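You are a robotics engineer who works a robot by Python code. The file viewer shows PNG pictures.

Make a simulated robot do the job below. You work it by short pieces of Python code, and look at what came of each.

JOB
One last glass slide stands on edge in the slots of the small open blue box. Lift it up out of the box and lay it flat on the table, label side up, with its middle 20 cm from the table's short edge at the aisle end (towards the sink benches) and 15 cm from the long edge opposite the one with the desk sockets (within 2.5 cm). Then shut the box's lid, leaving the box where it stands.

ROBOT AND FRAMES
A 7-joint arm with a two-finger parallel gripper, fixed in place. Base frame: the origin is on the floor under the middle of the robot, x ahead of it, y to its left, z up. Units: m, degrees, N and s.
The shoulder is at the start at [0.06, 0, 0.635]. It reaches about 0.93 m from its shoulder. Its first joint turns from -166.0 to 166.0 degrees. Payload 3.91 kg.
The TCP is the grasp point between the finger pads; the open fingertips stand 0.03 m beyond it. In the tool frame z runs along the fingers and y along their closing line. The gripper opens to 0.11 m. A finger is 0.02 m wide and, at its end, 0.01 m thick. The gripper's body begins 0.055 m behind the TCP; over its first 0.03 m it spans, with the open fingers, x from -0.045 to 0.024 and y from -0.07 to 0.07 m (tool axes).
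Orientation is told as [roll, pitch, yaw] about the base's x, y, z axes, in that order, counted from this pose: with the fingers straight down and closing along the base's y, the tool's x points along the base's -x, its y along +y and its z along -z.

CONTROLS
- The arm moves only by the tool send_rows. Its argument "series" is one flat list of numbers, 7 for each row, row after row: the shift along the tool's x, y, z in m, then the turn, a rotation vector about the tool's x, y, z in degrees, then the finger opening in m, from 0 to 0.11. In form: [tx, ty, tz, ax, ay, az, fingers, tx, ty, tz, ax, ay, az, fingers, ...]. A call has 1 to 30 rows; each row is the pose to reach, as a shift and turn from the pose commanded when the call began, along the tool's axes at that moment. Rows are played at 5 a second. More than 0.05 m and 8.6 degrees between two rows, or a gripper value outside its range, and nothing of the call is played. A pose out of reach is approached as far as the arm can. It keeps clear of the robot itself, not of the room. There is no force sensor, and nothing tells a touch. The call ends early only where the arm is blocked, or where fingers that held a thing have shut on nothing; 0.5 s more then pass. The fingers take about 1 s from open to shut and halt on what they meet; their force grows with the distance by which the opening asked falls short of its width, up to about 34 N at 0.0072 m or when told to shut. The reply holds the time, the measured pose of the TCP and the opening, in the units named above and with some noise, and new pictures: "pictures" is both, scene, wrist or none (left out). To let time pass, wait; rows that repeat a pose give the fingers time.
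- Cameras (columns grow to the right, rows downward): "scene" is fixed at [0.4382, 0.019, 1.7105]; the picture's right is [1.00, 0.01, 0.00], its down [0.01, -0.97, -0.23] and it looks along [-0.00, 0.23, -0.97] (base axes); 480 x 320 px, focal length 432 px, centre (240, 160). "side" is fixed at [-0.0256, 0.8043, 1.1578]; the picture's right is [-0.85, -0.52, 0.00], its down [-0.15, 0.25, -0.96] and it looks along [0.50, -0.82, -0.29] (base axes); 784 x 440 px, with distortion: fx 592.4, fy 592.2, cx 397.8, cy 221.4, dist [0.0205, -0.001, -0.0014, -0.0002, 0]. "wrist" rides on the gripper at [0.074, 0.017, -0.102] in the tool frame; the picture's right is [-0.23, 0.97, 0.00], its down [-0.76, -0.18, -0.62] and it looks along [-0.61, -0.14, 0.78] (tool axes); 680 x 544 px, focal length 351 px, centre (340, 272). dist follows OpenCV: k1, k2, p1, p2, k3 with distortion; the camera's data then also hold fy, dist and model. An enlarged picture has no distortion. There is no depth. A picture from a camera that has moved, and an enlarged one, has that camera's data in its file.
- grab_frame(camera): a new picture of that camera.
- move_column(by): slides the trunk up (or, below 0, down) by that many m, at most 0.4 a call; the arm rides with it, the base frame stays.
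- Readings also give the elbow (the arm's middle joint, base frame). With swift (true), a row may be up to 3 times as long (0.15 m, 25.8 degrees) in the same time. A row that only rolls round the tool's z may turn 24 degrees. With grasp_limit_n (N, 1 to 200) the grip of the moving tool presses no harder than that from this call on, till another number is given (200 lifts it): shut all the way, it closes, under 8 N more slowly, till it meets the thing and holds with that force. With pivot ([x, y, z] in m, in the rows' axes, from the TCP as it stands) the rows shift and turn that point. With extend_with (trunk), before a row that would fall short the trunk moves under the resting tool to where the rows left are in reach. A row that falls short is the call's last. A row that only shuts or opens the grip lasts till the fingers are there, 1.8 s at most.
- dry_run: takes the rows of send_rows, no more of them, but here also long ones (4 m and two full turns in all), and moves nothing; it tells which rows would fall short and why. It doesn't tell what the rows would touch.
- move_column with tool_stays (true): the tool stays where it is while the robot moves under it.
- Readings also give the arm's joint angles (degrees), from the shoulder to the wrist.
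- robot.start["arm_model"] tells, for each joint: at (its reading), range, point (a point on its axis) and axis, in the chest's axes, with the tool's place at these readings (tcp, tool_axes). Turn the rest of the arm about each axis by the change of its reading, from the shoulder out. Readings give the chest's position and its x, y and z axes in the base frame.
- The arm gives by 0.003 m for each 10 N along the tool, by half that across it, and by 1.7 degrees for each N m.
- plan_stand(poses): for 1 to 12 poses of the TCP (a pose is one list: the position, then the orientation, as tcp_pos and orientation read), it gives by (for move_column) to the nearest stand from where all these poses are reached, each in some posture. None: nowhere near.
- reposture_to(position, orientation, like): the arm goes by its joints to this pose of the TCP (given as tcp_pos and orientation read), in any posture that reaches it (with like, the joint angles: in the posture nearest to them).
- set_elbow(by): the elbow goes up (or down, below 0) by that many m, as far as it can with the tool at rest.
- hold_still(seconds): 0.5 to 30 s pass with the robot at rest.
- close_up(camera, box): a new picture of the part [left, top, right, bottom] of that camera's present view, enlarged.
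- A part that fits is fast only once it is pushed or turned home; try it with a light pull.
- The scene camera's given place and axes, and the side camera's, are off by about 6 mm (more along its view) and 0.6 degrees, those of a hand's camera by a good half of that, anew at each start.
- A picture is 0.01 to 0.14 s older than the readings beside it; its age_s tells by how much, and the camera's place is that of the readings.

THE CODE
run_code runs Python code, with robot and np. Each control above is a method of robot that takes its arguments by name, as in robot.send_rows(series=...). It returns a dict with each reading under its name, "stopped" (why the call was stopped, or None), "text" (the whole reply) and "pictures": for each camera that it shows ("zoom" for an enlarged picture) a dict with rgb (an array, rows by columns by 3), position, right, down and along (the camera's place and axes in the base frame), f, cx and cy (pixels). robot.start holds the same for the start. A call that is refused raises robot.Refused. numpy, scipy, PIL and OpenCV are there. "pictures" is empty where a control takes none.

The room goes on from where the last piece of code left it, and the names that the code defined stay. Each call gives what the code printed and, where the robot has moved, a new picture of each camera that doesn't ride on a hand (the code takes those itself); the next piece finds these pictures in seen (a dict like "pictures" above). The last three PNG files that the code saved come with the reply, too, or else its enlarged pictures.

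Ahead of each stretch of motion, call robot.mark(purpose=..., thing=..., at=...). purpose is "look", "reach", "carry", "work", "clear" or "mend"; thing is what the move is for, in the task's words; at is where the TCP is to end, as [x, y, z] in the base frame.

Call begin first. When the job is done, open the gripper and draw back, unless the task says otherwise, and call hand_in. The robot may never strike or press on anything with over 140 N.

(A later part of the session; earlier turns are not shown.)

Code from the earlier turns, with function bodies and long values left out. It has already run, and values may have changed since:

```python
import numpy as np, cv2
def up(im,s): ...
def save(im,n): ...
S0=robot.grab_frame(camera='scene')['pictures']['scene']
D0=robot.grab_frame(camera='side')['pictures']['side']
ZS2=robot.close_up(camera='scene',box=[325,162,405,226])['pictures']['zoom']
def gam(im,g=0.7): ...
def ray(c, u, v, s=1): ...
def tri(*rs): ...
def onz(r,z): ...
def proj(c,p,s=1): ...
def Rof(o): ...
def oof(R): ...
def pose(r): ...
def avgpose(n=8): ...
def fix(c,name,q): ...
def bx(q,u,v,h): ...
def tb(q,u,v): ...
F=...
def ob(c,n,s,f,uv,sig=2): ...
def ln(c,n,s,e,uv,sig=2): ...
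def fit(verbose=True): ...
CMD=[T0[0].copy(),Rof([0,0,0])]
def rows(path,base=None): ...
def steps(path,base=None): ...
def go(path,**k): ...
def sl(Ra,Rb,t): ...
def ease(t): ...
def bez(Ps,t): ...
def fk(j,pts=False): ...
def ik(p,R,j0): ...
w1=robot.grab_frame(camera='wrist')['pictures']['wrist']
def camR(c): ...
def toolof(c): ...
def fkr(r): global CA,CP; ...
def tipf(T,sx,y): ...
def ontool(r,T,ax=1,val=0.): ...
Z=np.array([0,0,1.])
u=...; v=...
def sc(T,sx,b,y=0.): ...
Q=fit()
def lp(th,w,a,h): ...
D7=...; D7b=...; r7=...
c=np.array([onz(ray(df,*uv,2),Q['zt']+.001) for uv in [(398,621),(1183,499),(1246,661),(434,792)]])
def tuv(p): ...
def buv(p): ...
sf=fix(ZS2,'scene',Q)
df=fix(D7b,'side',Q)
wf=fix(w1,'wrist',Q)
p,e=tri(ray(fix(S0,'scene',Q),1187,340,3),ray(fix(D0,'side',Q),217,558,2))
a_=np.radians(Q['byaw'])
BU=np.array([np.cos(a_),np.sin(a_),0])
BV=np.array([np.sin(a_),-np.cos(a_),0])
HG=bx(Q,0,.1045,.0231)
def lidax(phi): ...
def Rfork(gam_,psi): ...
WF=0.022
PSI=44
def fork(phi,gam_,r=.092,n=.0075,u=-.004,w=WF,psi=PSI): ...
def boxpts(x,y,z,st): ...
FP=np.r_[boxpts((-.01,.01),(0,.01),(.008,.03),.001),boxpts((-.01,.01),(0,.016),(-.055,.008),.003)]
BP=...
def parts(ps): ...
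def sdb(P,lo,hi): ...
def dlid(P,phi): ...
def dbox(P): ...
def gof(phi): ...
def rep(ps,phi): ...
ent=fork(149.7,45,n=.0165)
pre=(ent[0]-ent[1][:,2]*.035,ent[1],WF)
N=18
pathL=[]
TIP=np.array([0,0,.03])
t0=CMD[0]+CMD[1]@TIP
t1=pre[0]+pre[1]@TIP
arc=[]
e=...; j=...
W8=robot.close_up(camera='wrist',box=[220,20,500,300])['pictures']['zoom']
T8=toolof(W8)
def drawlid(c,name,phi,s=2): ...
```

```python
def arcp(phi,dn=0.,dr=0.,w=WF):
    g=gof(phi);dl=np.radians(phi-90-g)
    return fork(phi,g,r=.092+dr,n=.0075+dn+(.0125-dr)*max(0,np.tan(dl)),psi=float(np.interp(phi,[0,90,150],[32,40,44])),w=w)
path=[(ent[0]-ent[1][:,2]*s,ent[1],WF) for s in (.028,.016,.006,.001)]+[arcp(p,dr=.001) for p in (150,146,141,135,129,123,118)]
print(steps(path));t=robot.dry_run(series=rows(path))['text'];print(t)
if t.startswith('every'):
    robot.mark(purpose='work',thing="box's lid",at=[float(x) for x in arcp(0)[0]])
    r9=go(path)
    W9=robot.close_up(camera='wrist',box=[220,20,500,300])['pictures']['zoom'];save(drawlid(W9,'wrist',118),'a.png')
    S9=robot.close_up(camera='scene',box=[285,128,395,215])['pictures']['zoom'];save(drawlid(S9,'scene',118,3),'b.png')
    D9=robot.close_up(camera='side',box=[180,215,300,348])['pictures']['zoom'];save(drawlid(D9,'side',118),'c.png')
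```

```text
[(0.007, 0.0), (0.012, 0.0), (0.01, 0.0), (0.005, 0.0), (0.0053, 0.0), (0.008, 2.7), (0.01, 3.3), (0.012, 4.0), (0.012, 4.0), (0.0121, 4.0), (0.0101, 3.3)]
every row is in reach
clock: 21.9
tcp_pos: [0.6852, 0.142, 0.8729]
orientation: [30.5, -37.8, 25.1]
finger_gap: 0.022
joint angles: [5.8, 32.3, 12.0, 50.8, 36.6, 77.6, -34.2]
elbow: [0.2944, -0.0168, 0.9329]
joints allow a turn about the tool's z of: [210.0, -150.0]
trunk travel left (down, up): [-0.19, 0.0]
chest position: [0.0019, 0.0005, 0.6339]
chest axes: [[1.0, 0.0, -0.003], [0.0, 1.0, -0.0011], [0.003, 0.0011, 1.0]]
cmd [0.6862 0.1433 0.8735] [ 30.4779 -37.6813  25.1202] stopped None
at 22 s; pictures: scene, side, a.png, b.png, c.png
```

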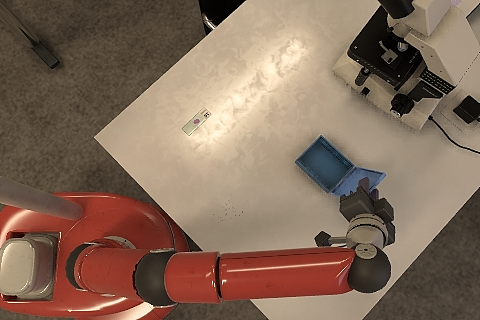

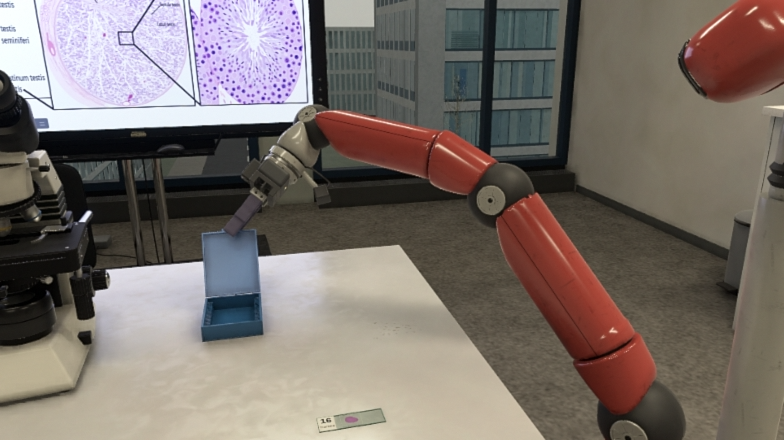

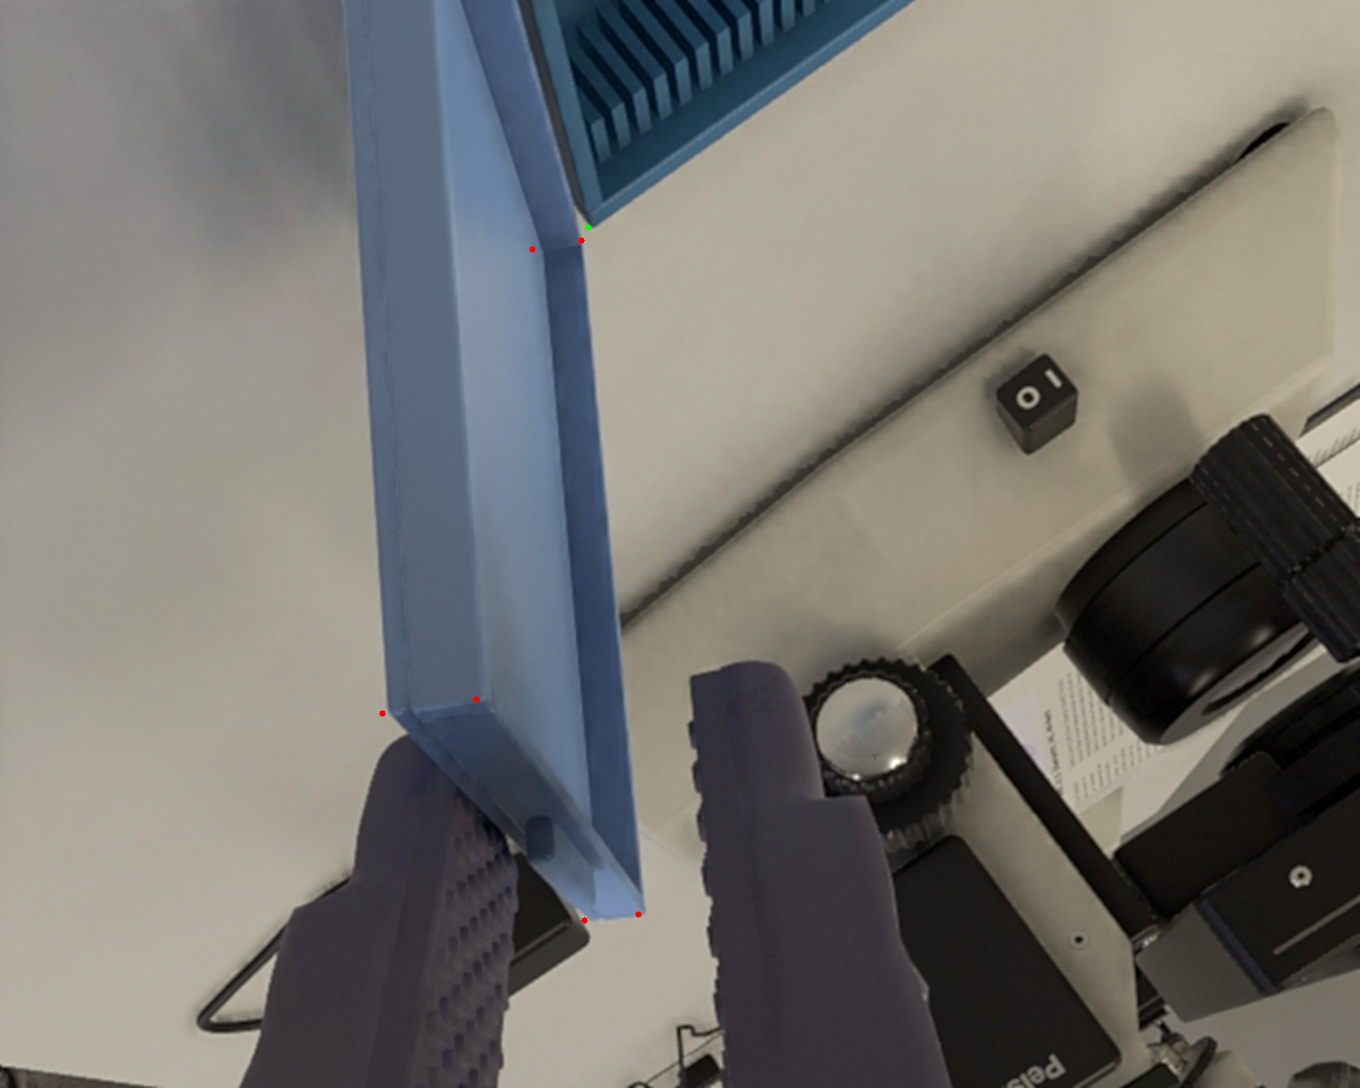

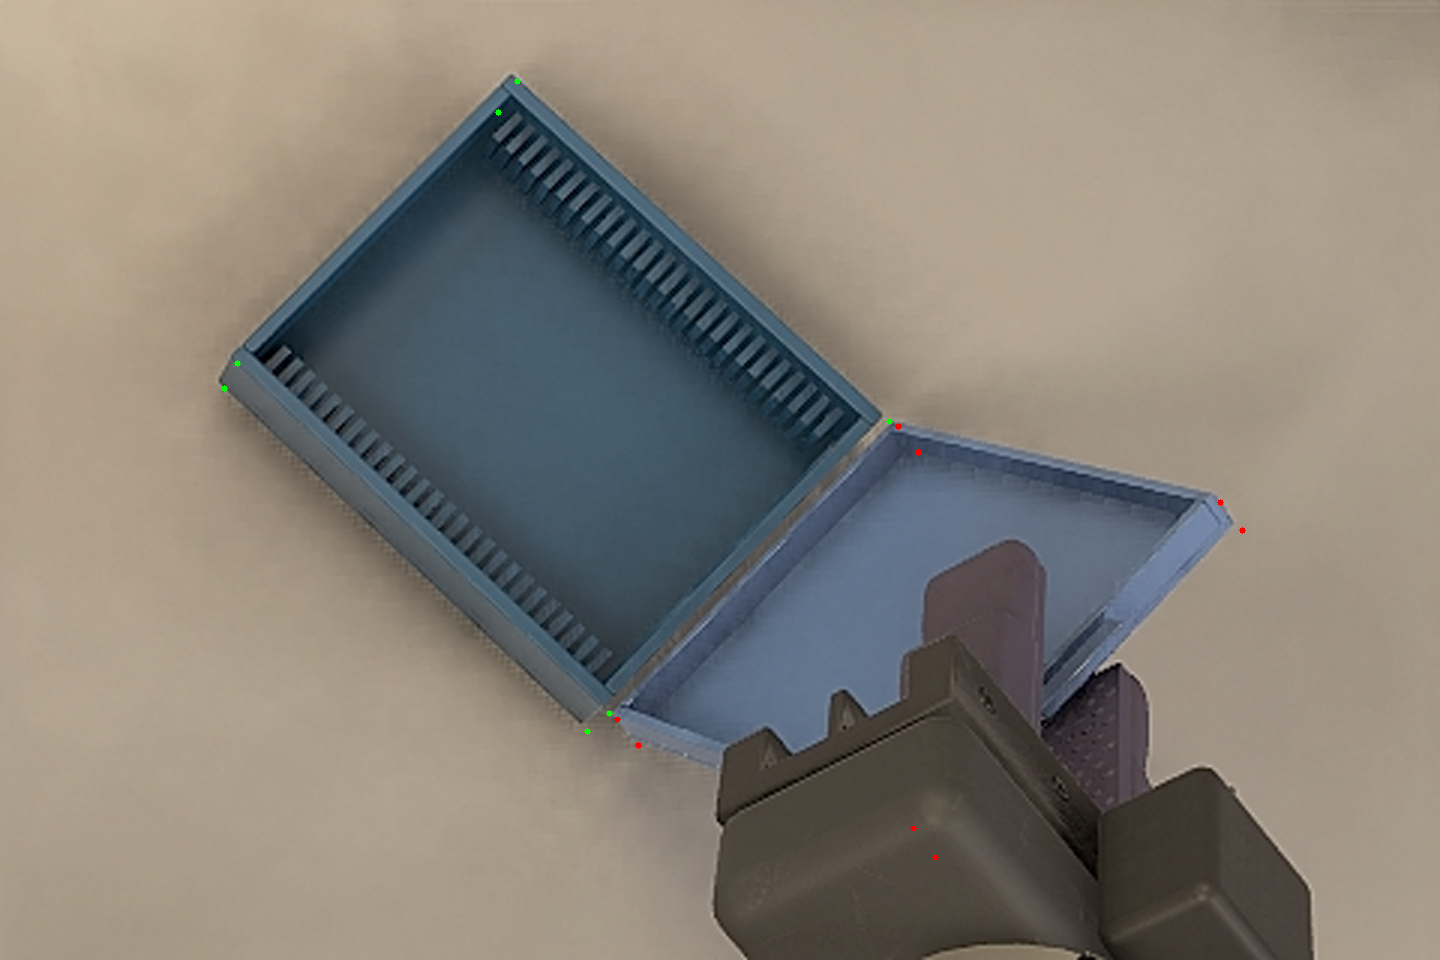

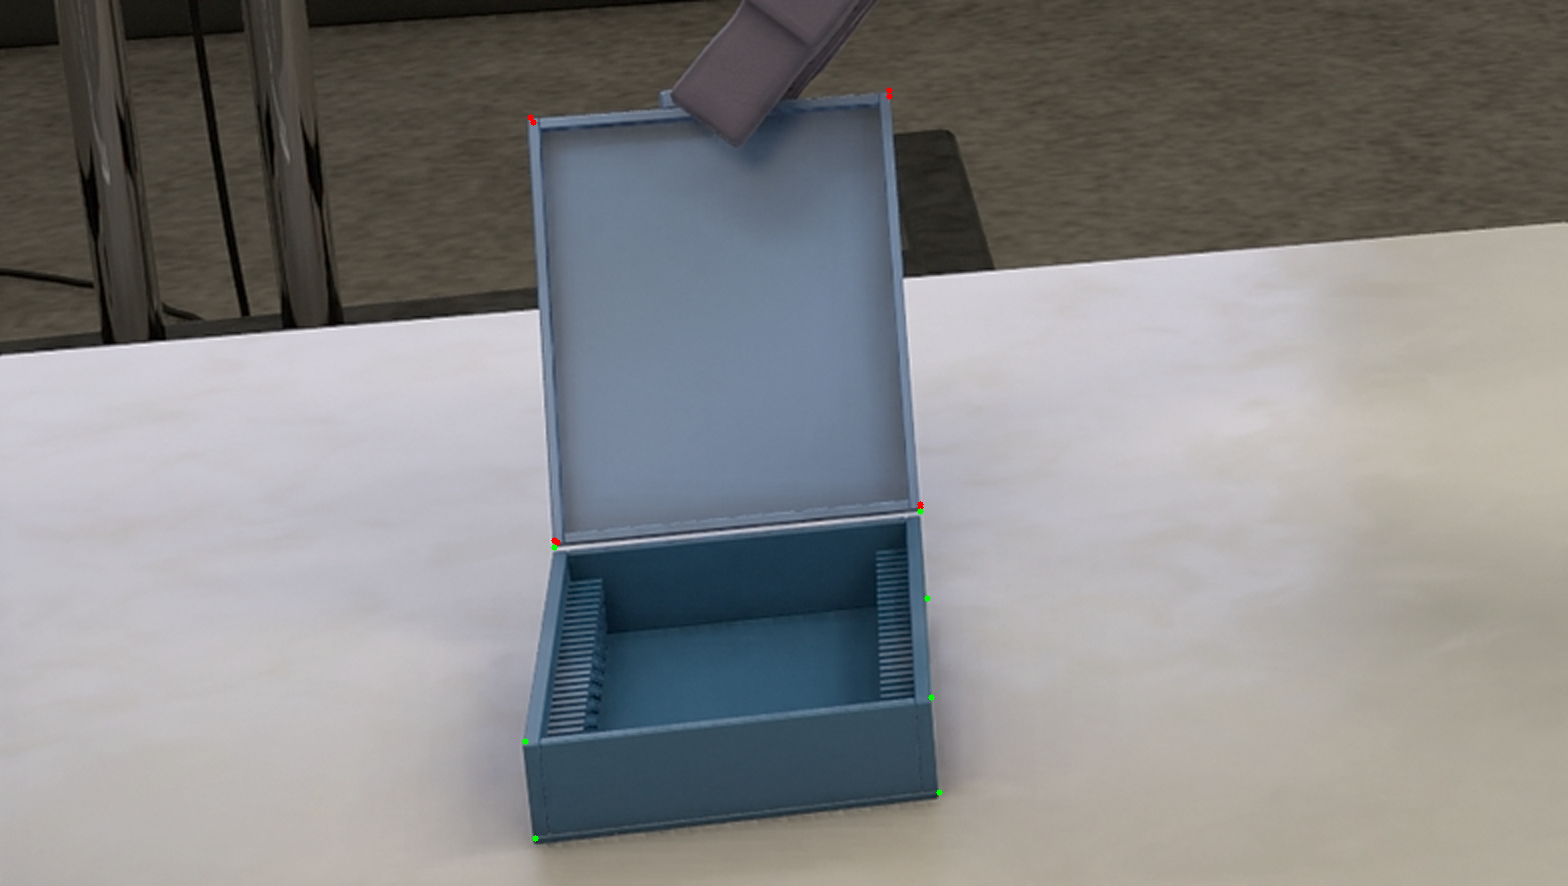

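```python
HG=HG-0.002*BV
path=[arcp(p,dn=dn,dr=dr) for p,dn,dr in ((114,.001,.0015),(109,.0003,.001),(104,0,.0005))]
print(steps(path))
r10=go(path)
W10=robot.close_up(camera='wrist',box=[220,20,500,300])['pictures']['zoom'];save(drawlid(W10,'wrist',104),'a.png')
S10=robot.close_up(camera='scene',box=[285,128,395,215])['pictures']['zoom'];save(drawlid(S10,'scene',104,3),'b.png')
```

```text
[(0.0089, 2.7), (0.0108, 3.3), (0.0104, 3.3)]
clock: 22.9
tcp_pos: [0.665, 0.1621, 0.8816]
orientation: [18.8, -39.3, 32.9]
finger_gap: 0.022
joint angles: [2.0, 26.4, 10.6, 57.0, 30.8, 72.0, -36.3]
elbow: [0.2589, -0.0023, 0.9532]
joints allow a turn about the tool's z of: [210.0, -170.0]
trunk travel left (down, up): [-0.19, 0.0]
chest position: [0.0017, 0.0006, 0.634]
chest axes: [[1.0, 0.0, -0.0027], [0.0, 1.0, -0.0013], [0.0027, 0.0013, 1.0]]
cmd [0.6665 0.1638 0.8833] [ 18.6866 -39.4041  32.7889] stopped None
at 23 s; pictures: scene, side, a.png, b.png
```

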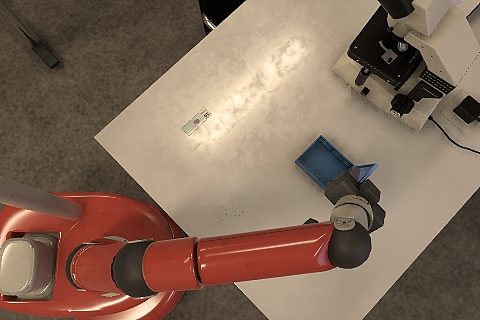

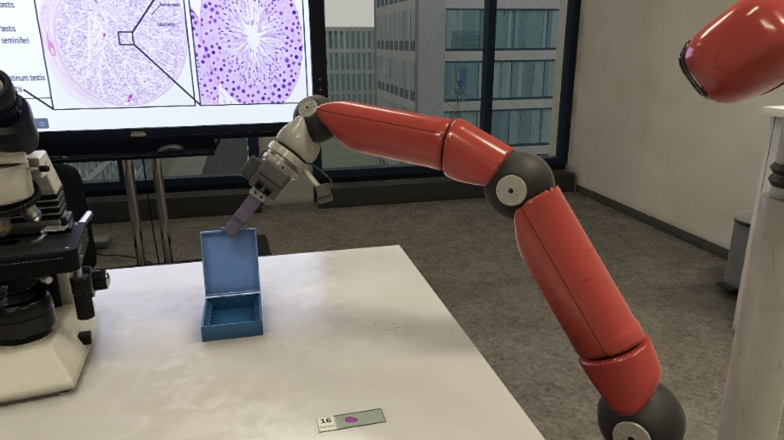

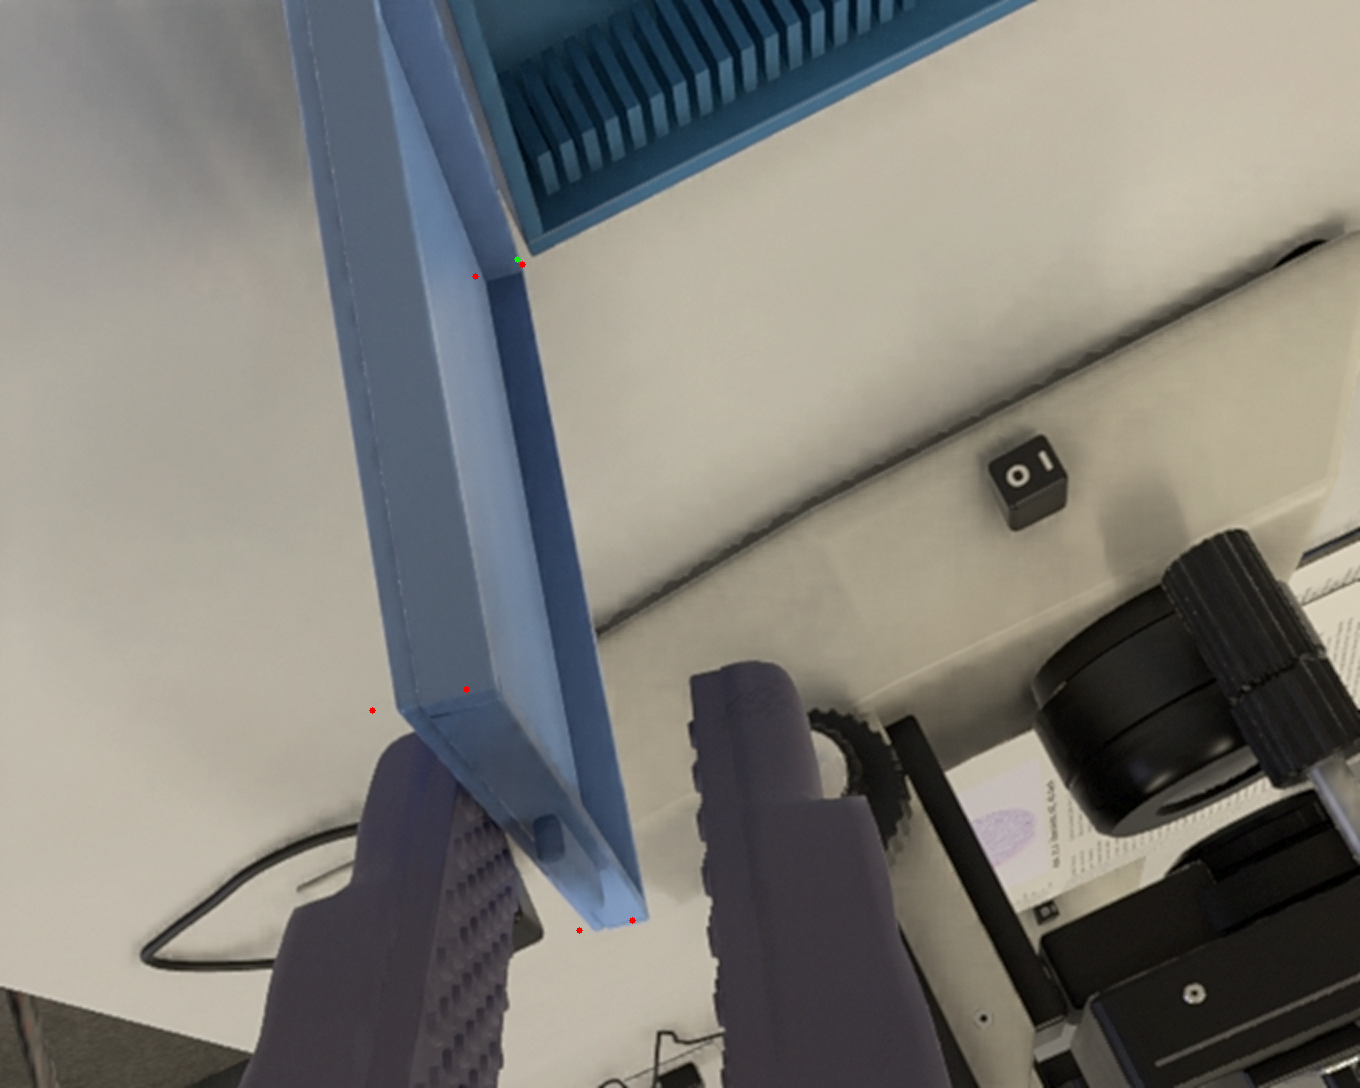

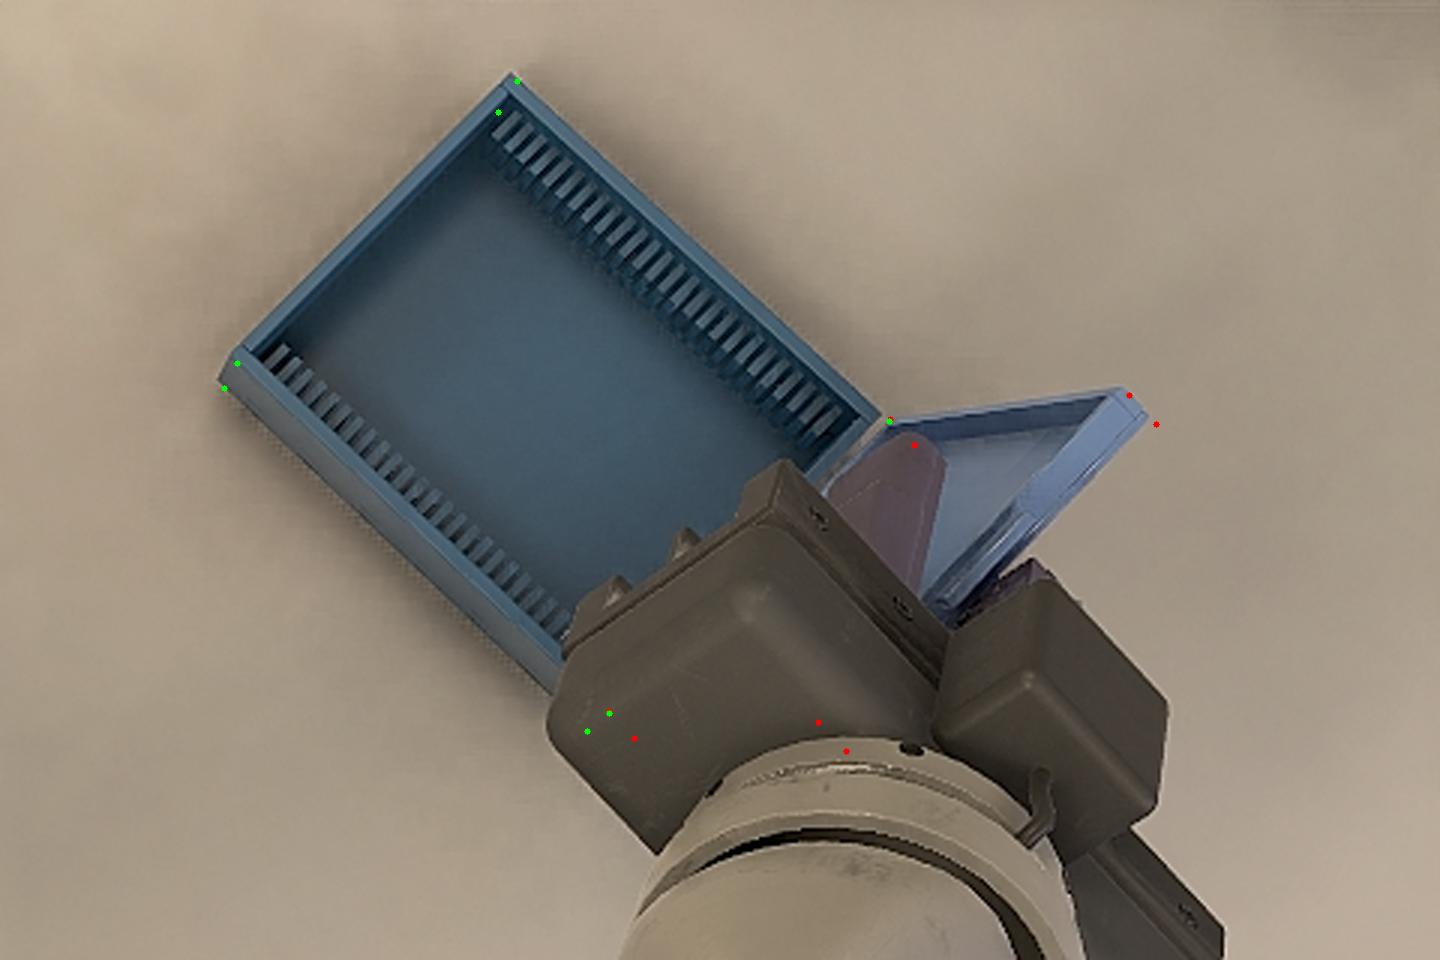

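```python
path=[arcp(p) for p in (100,94,87,80,72,64,56,48,40,33,26,20,16)]
print(steps(path));t=robot.dry_run(series=rows(path))['text'];print(t);print(rep(path[-1],16),'|',rep(arcp(0),0))
if t.startswith('every'):
    r11=go(path)
    W11=robot.close_up(camera='wrist',box=[200,20,500,300])['pictures']['zoom'];save(drawlid(W11,'wrist',16),'a.png')
    D11=robot.close_up(camera='side',box=[185,265,285,350])['pictures']['zoom'];save(drawlid(D11,'side',16),'b.png')
```

```text
[(0.0078, 2.7), (0.0117, 4.0), (0.0137, 4.7), (0.0137, 4.7), (0.0157, 5.4), (0.0158, 5.4), (0.0154, 4.7), (0.0151, 4.1), (0.0151, 4.1), (0.0124, 2.2), (0.0124, 2.2), (0.0106, 1.9), (0.0065, 0.4)]
every row is in reach
front 6.0 back -0.0 body 57 box 19.3 table 39.1/65 | front 4.2 back -0.0 body 61 box 7.3 table 13.6/42
clock: 25.9
tcp_pos: [0.5698, 0.263, 0.816]
orientation: [-35.9, -28.2, 63.7]
finger_gap: 0.022
joint angles: [-29.8, 8.8, 4.3, 93.4, -30.3, 40.6, -3.9]
elbow: [0.1432, 0.0514, 0.9987]
joints allow a turn about the tool's z of: [180.0, -170.0]
trunk travel left (down, up): [-0.19, 0.0]
chest position: [0.0014, 0.0007, 0.6351]
chest axes: [[1.0, 0.0, -0.0015], [0.0, 1.0, -0.0022], [0.0015, 0.0022, 1.0]]
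cmd [0.572  0.2642 0.8173] [-35.9651 -28.1082  63.78  ] stopped None
at 26 s; pictures: scene, side, a.png, b.png
```

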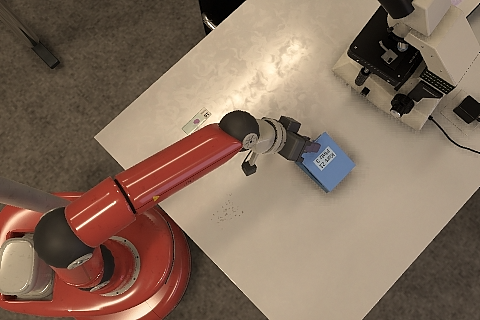

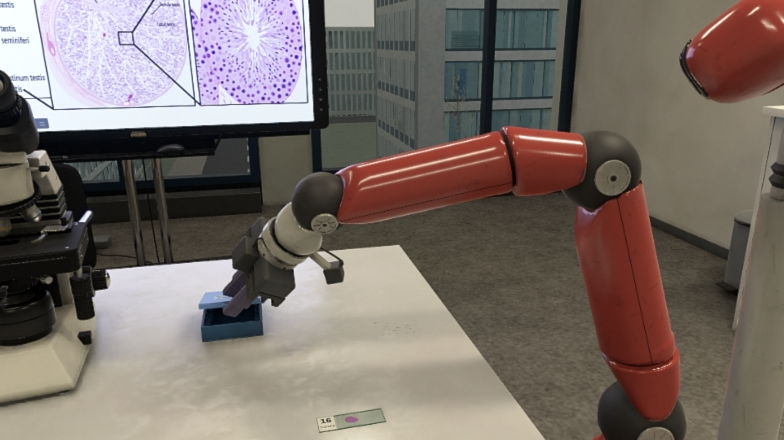

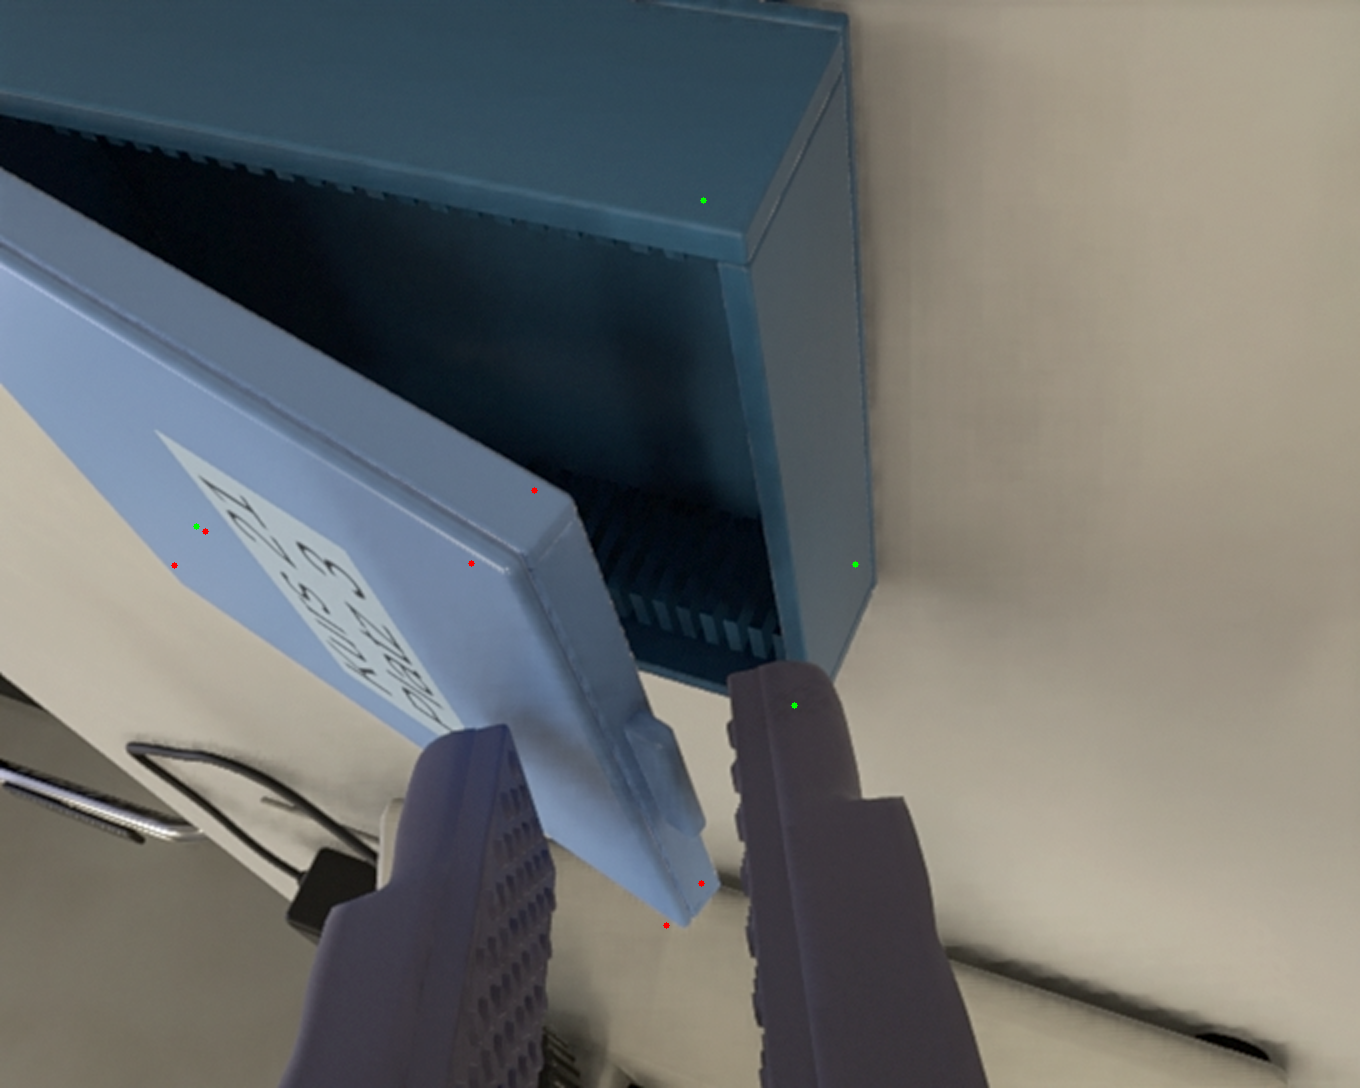

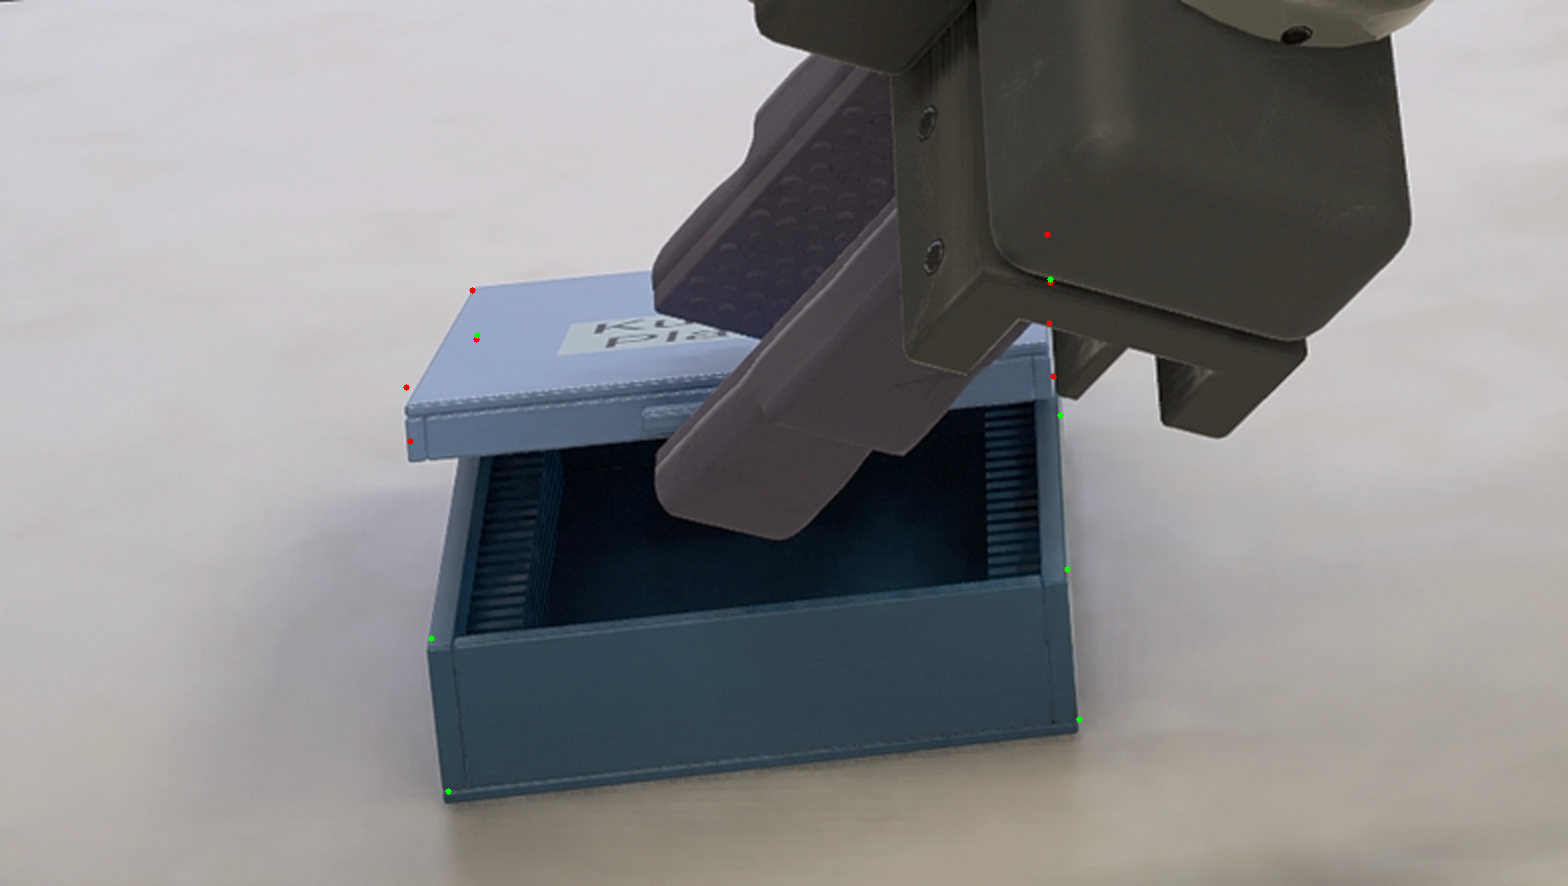

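```python
path=[arcp(p,dr=dr) for p,dr in ((12.5,.0005),(8.5,.001),(5,.0015),(2.5,.0015),(1.2,.0015),(.5,.0015))]
r12=go(path)
W12=robot.close_up(camera='wrist',box=[140,40,460,300])['pictures']['zoom'];save(up(gam(W12['rgb']),2),'a.png')
D12=robot.close_up(camera='side',box=[190,280,280,350])['pictures']['zoom'];save(up(gam(D12['rgb']),2),'b.png')
```

```text
clock: 27.3
tcp_pos: [0.5668, 0.2685, 0.7917]
orientation: [-36.5, -26.9, 63.6]
finger_gap: 0.0222
joint angles: [-31.6, 9.6, 3.9, 96.1, -34.7, 39.4, 1.0]
elbow: [0.1442, 0.0555, 0.9993]
joints allow a turn about the tool's z of: [180.0, -180.0]
trunk travel left (down, up): [-0.19, 0.0]
chest position: [0.0014, 0.0008, 0.6351]
chest axes: [[1.0, 0.0, -0.0015], [0.0, 1.0, -0.0023], [0.0015, 0.0023, 1.0]]
cmd [0.5672 0.27   0.7929] [-36.3707 -26.7486  63.2451] stopped None
at 27 s; pictures: scene, side, a.png, b.png
```

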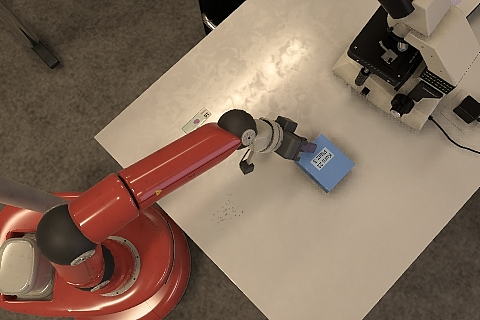

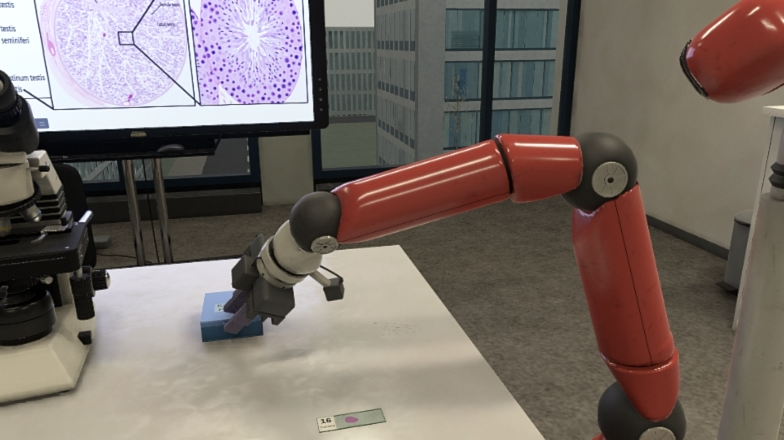

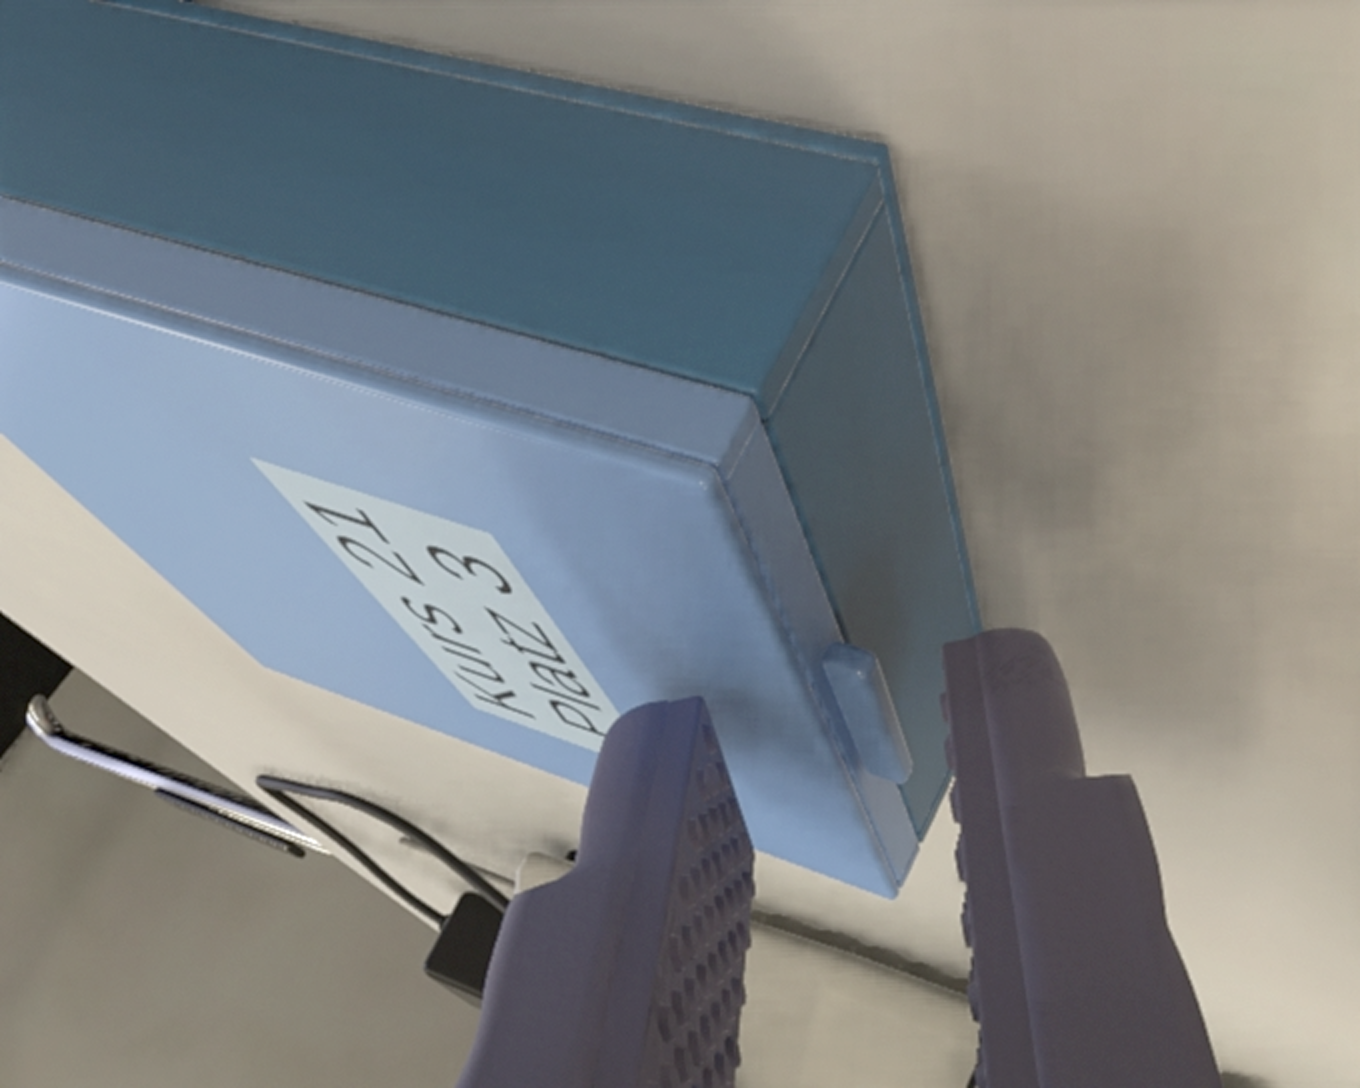

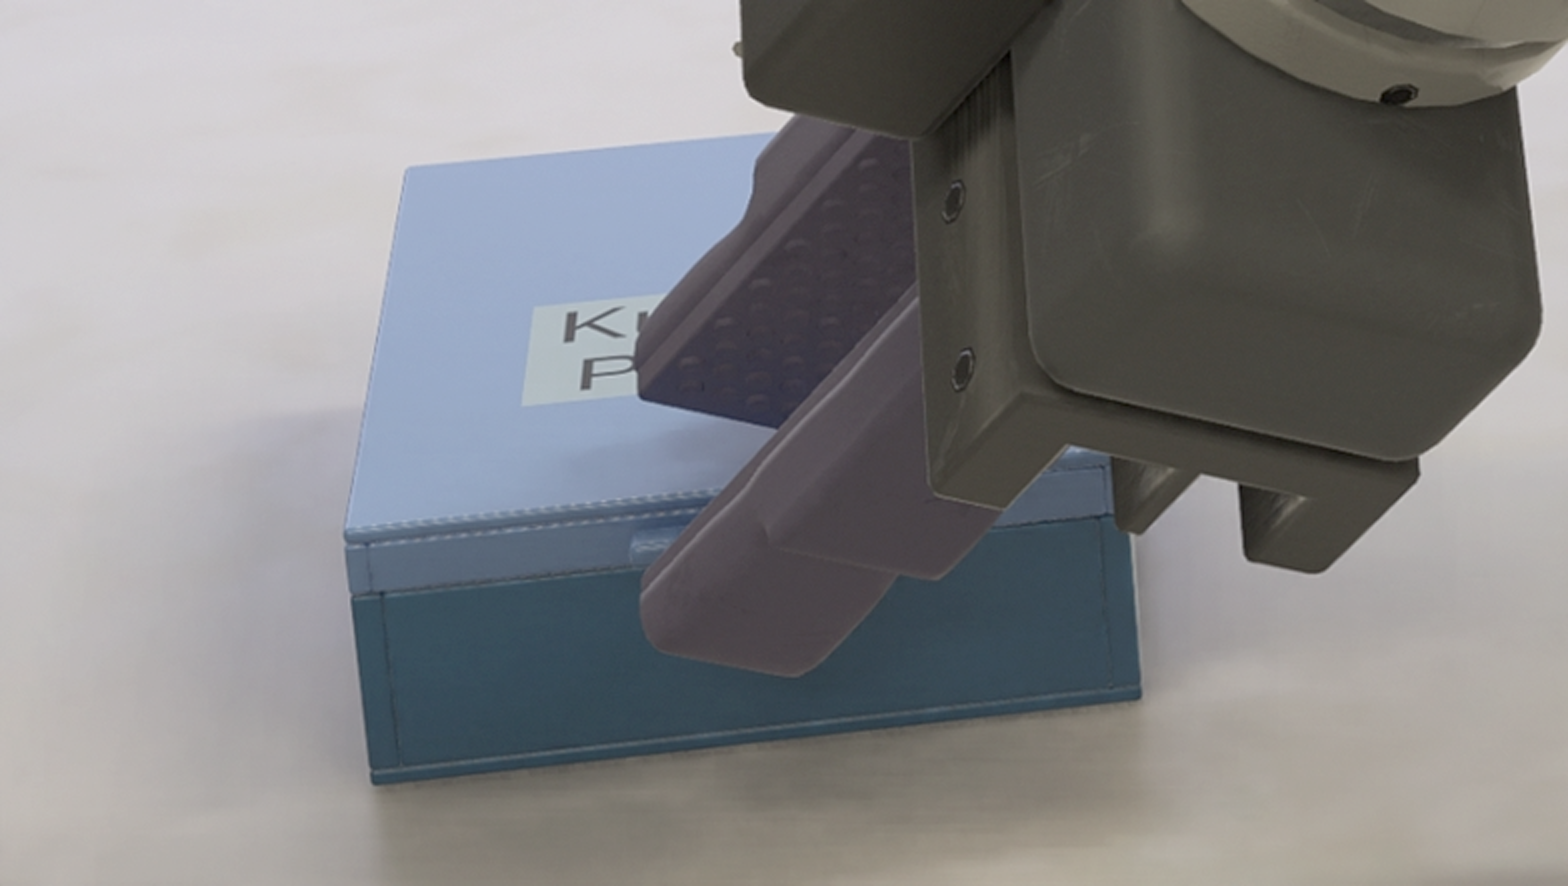

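```python
p0,Rr=CMD[0].copy(),CMD[1]
path=[(p0-Rr[:,2]*s+Z*h,Rr,w) for s,h,w in ((.008,0,WF),(.025,0,WF),(.05,.004,.04),(.075,.014,.06),(.095,.028,.08),(.107,.04,.1),(.11,.046,.11))]
print([rep(p,0) for p in path]);t=robot.dry_run(series=rows(path))['text'];print(t)
if t.startswith('every'):
    robot.mark(purpose='clear',thing="box's lid",at=[float(x) for x in path[-1][0]])
    r13=go(path)
    D13=robot.close_up(camera='side',box=[190,280,280,350])['pictures']['zoom'];save(drawlid(D13,'side',0),'a.png')
    D14=robot.close_up(camera='side',box=[int(u-60),int(v-60),int(u+60),min(440,int(v+20))])['pictures']['zoom']
    im=up(D14['rgb'],2).copy();cv2.drawMarker(im,tuple(int(x) for x in proj(fix(D14,'side',Q),tb(Q,.2,.15),2)),(255,255,0),cv2.MARKER_CROSS,30,2);save(im,'b.png')
```

```text
['front 6.1 back 6.6 body 70 box 13.4 table 20.2/49', 'front 17.6 back 18.8 body 86 box 25.3 table 32.4/61', 'front 44.9 back 45.7 body 114 box 50.8 table 49.7/83', 'front 74.2 back 79.1 body 147 box 80.5 table 72.3/111', 'front 103.2 back 113.3 body 177 box 109.7 table 95.4/139', 'front 124.5 back 139.6 body 199 box 131.0 table 110.8/160', 'front 132.5 back 150.5 body 206 box 139.0 table 116.3/168']
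every row is in reach
clock: 29.1
tcp_pos: [0.4908, 0.2614, 0.9168]
orientation: [-36.5, -26.6, 63.1]
finger_gap: 0.1102
joint angles: [-33.8, -0.2, 7.1, 87.1, -28.9, 58.5, -5.8]
elbow: [0.0908, 0.0242, 1.0129]
joints allow a turn about the tool's z of: [170.0, -160.0]
trunk travel left (down, up): [-0.19, 0.0]
chest position: [0.0011, 0.0007, 0.6351]
chest axes: [[1.0, 0.0, -0.0009], [0.0, 1.0, -0.0021], [0.0009, 0.0021, 1.0]]
cmd [0.491  0.2637 0.918 ] [-36.3707 -26.7486  63.2451] stopped None
at 29 s; pictures: scene, side, a.png, b.png
```

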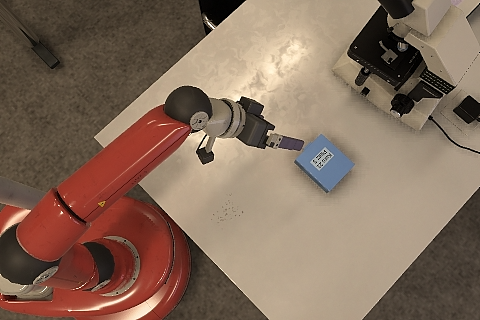

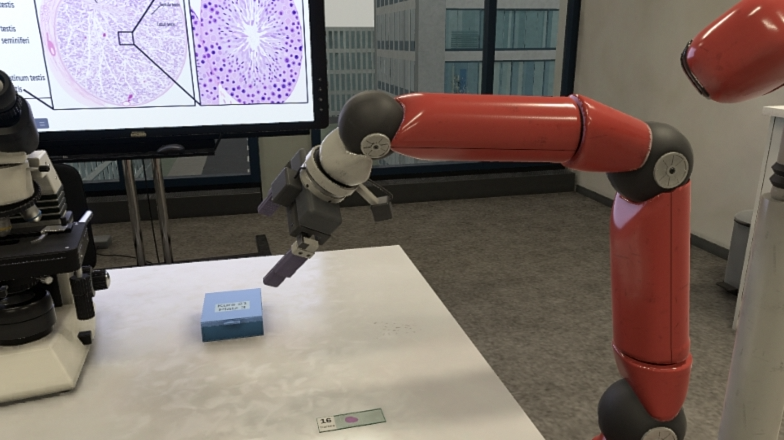

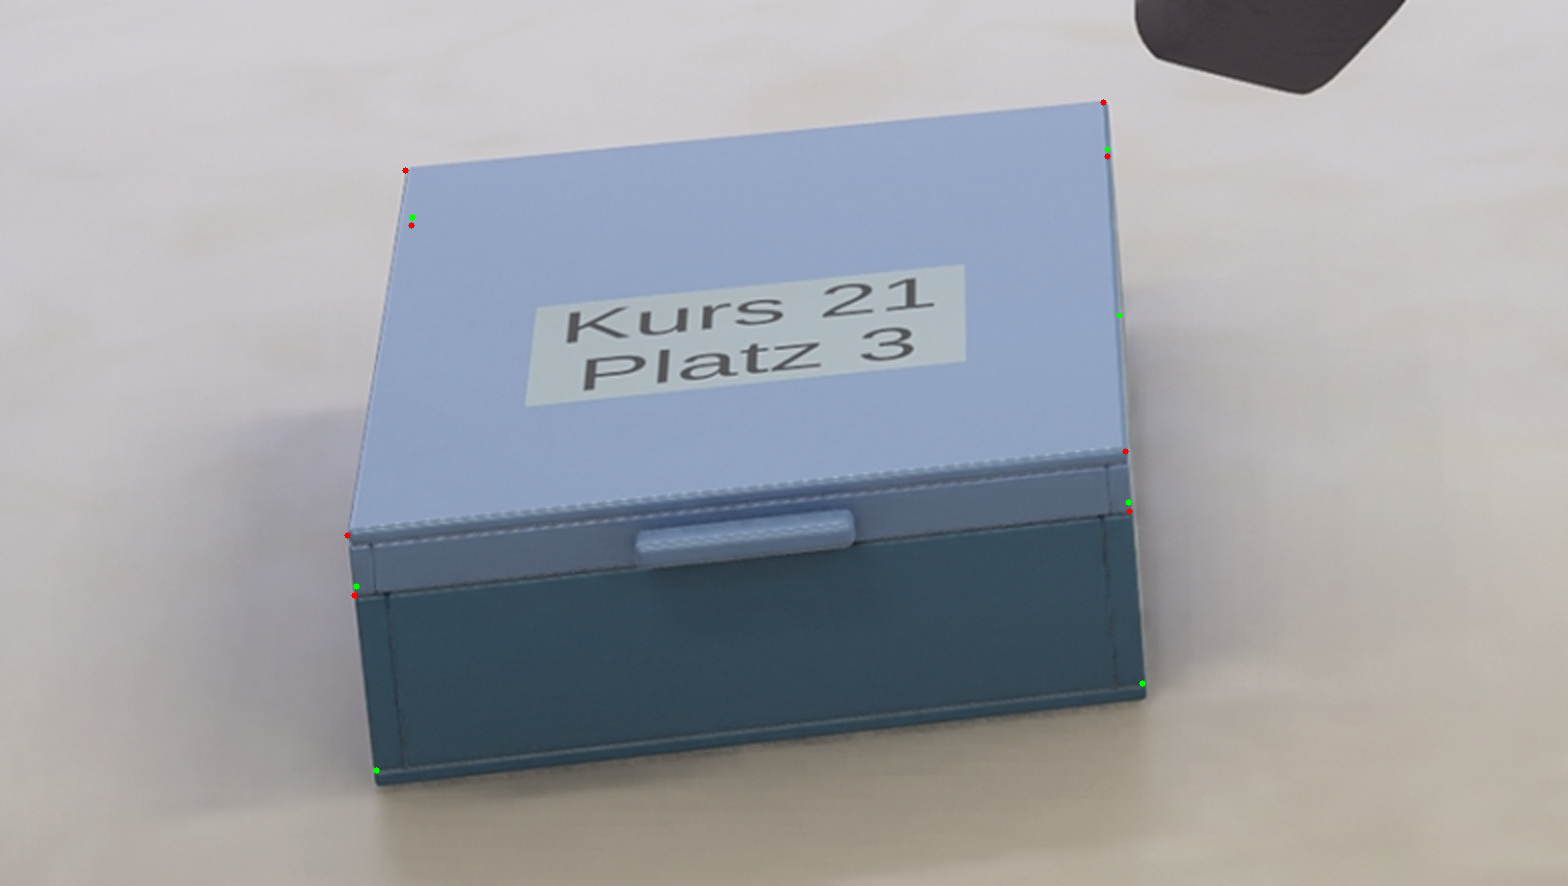

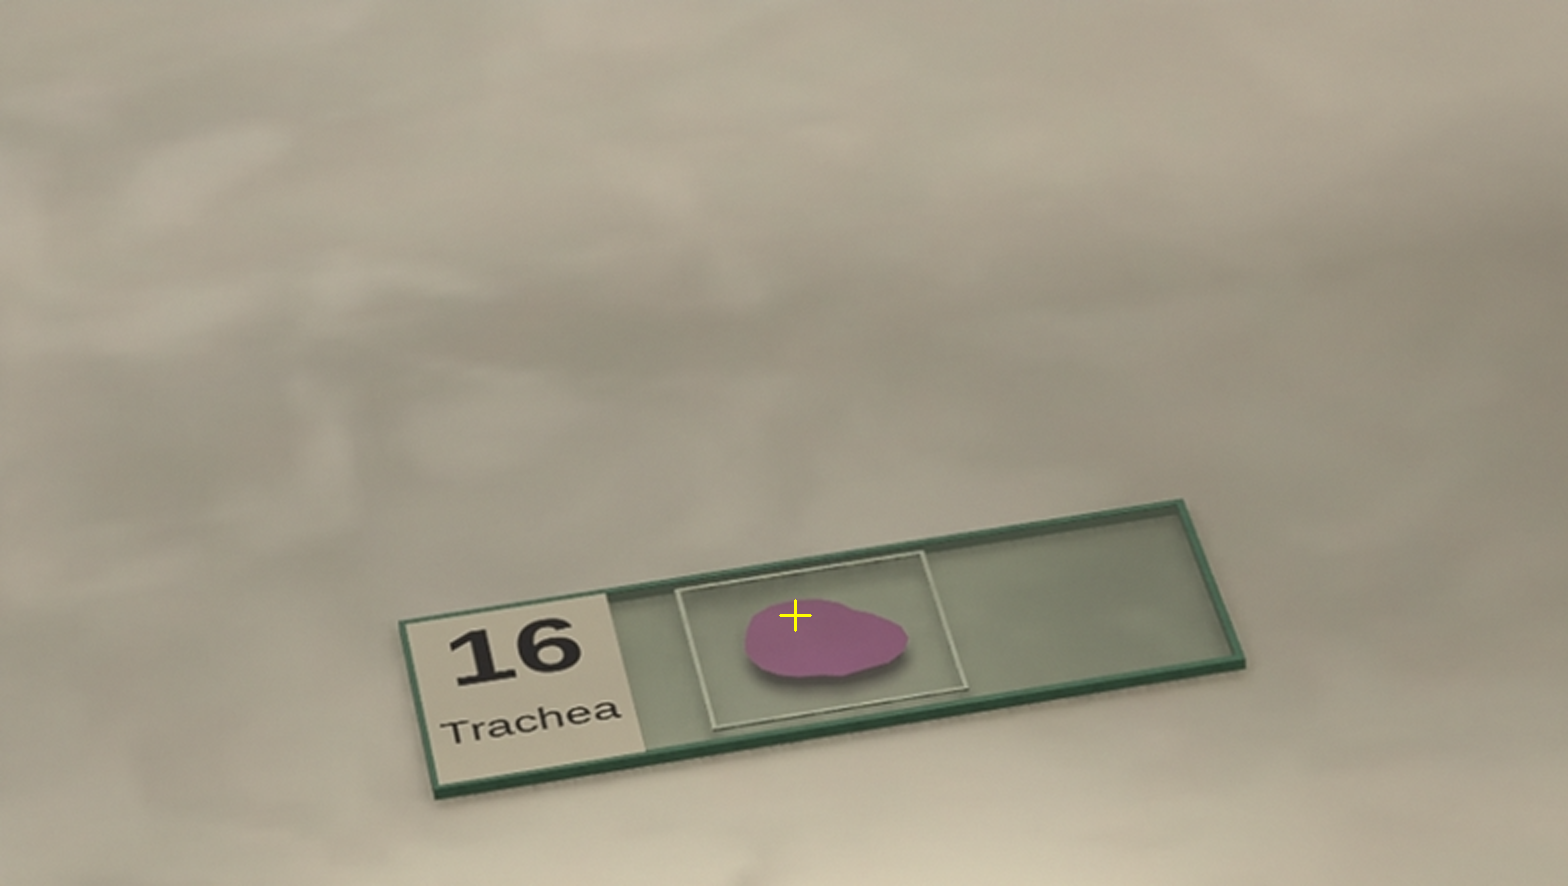

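Request:
hand_in()

```text
Handed in.
```

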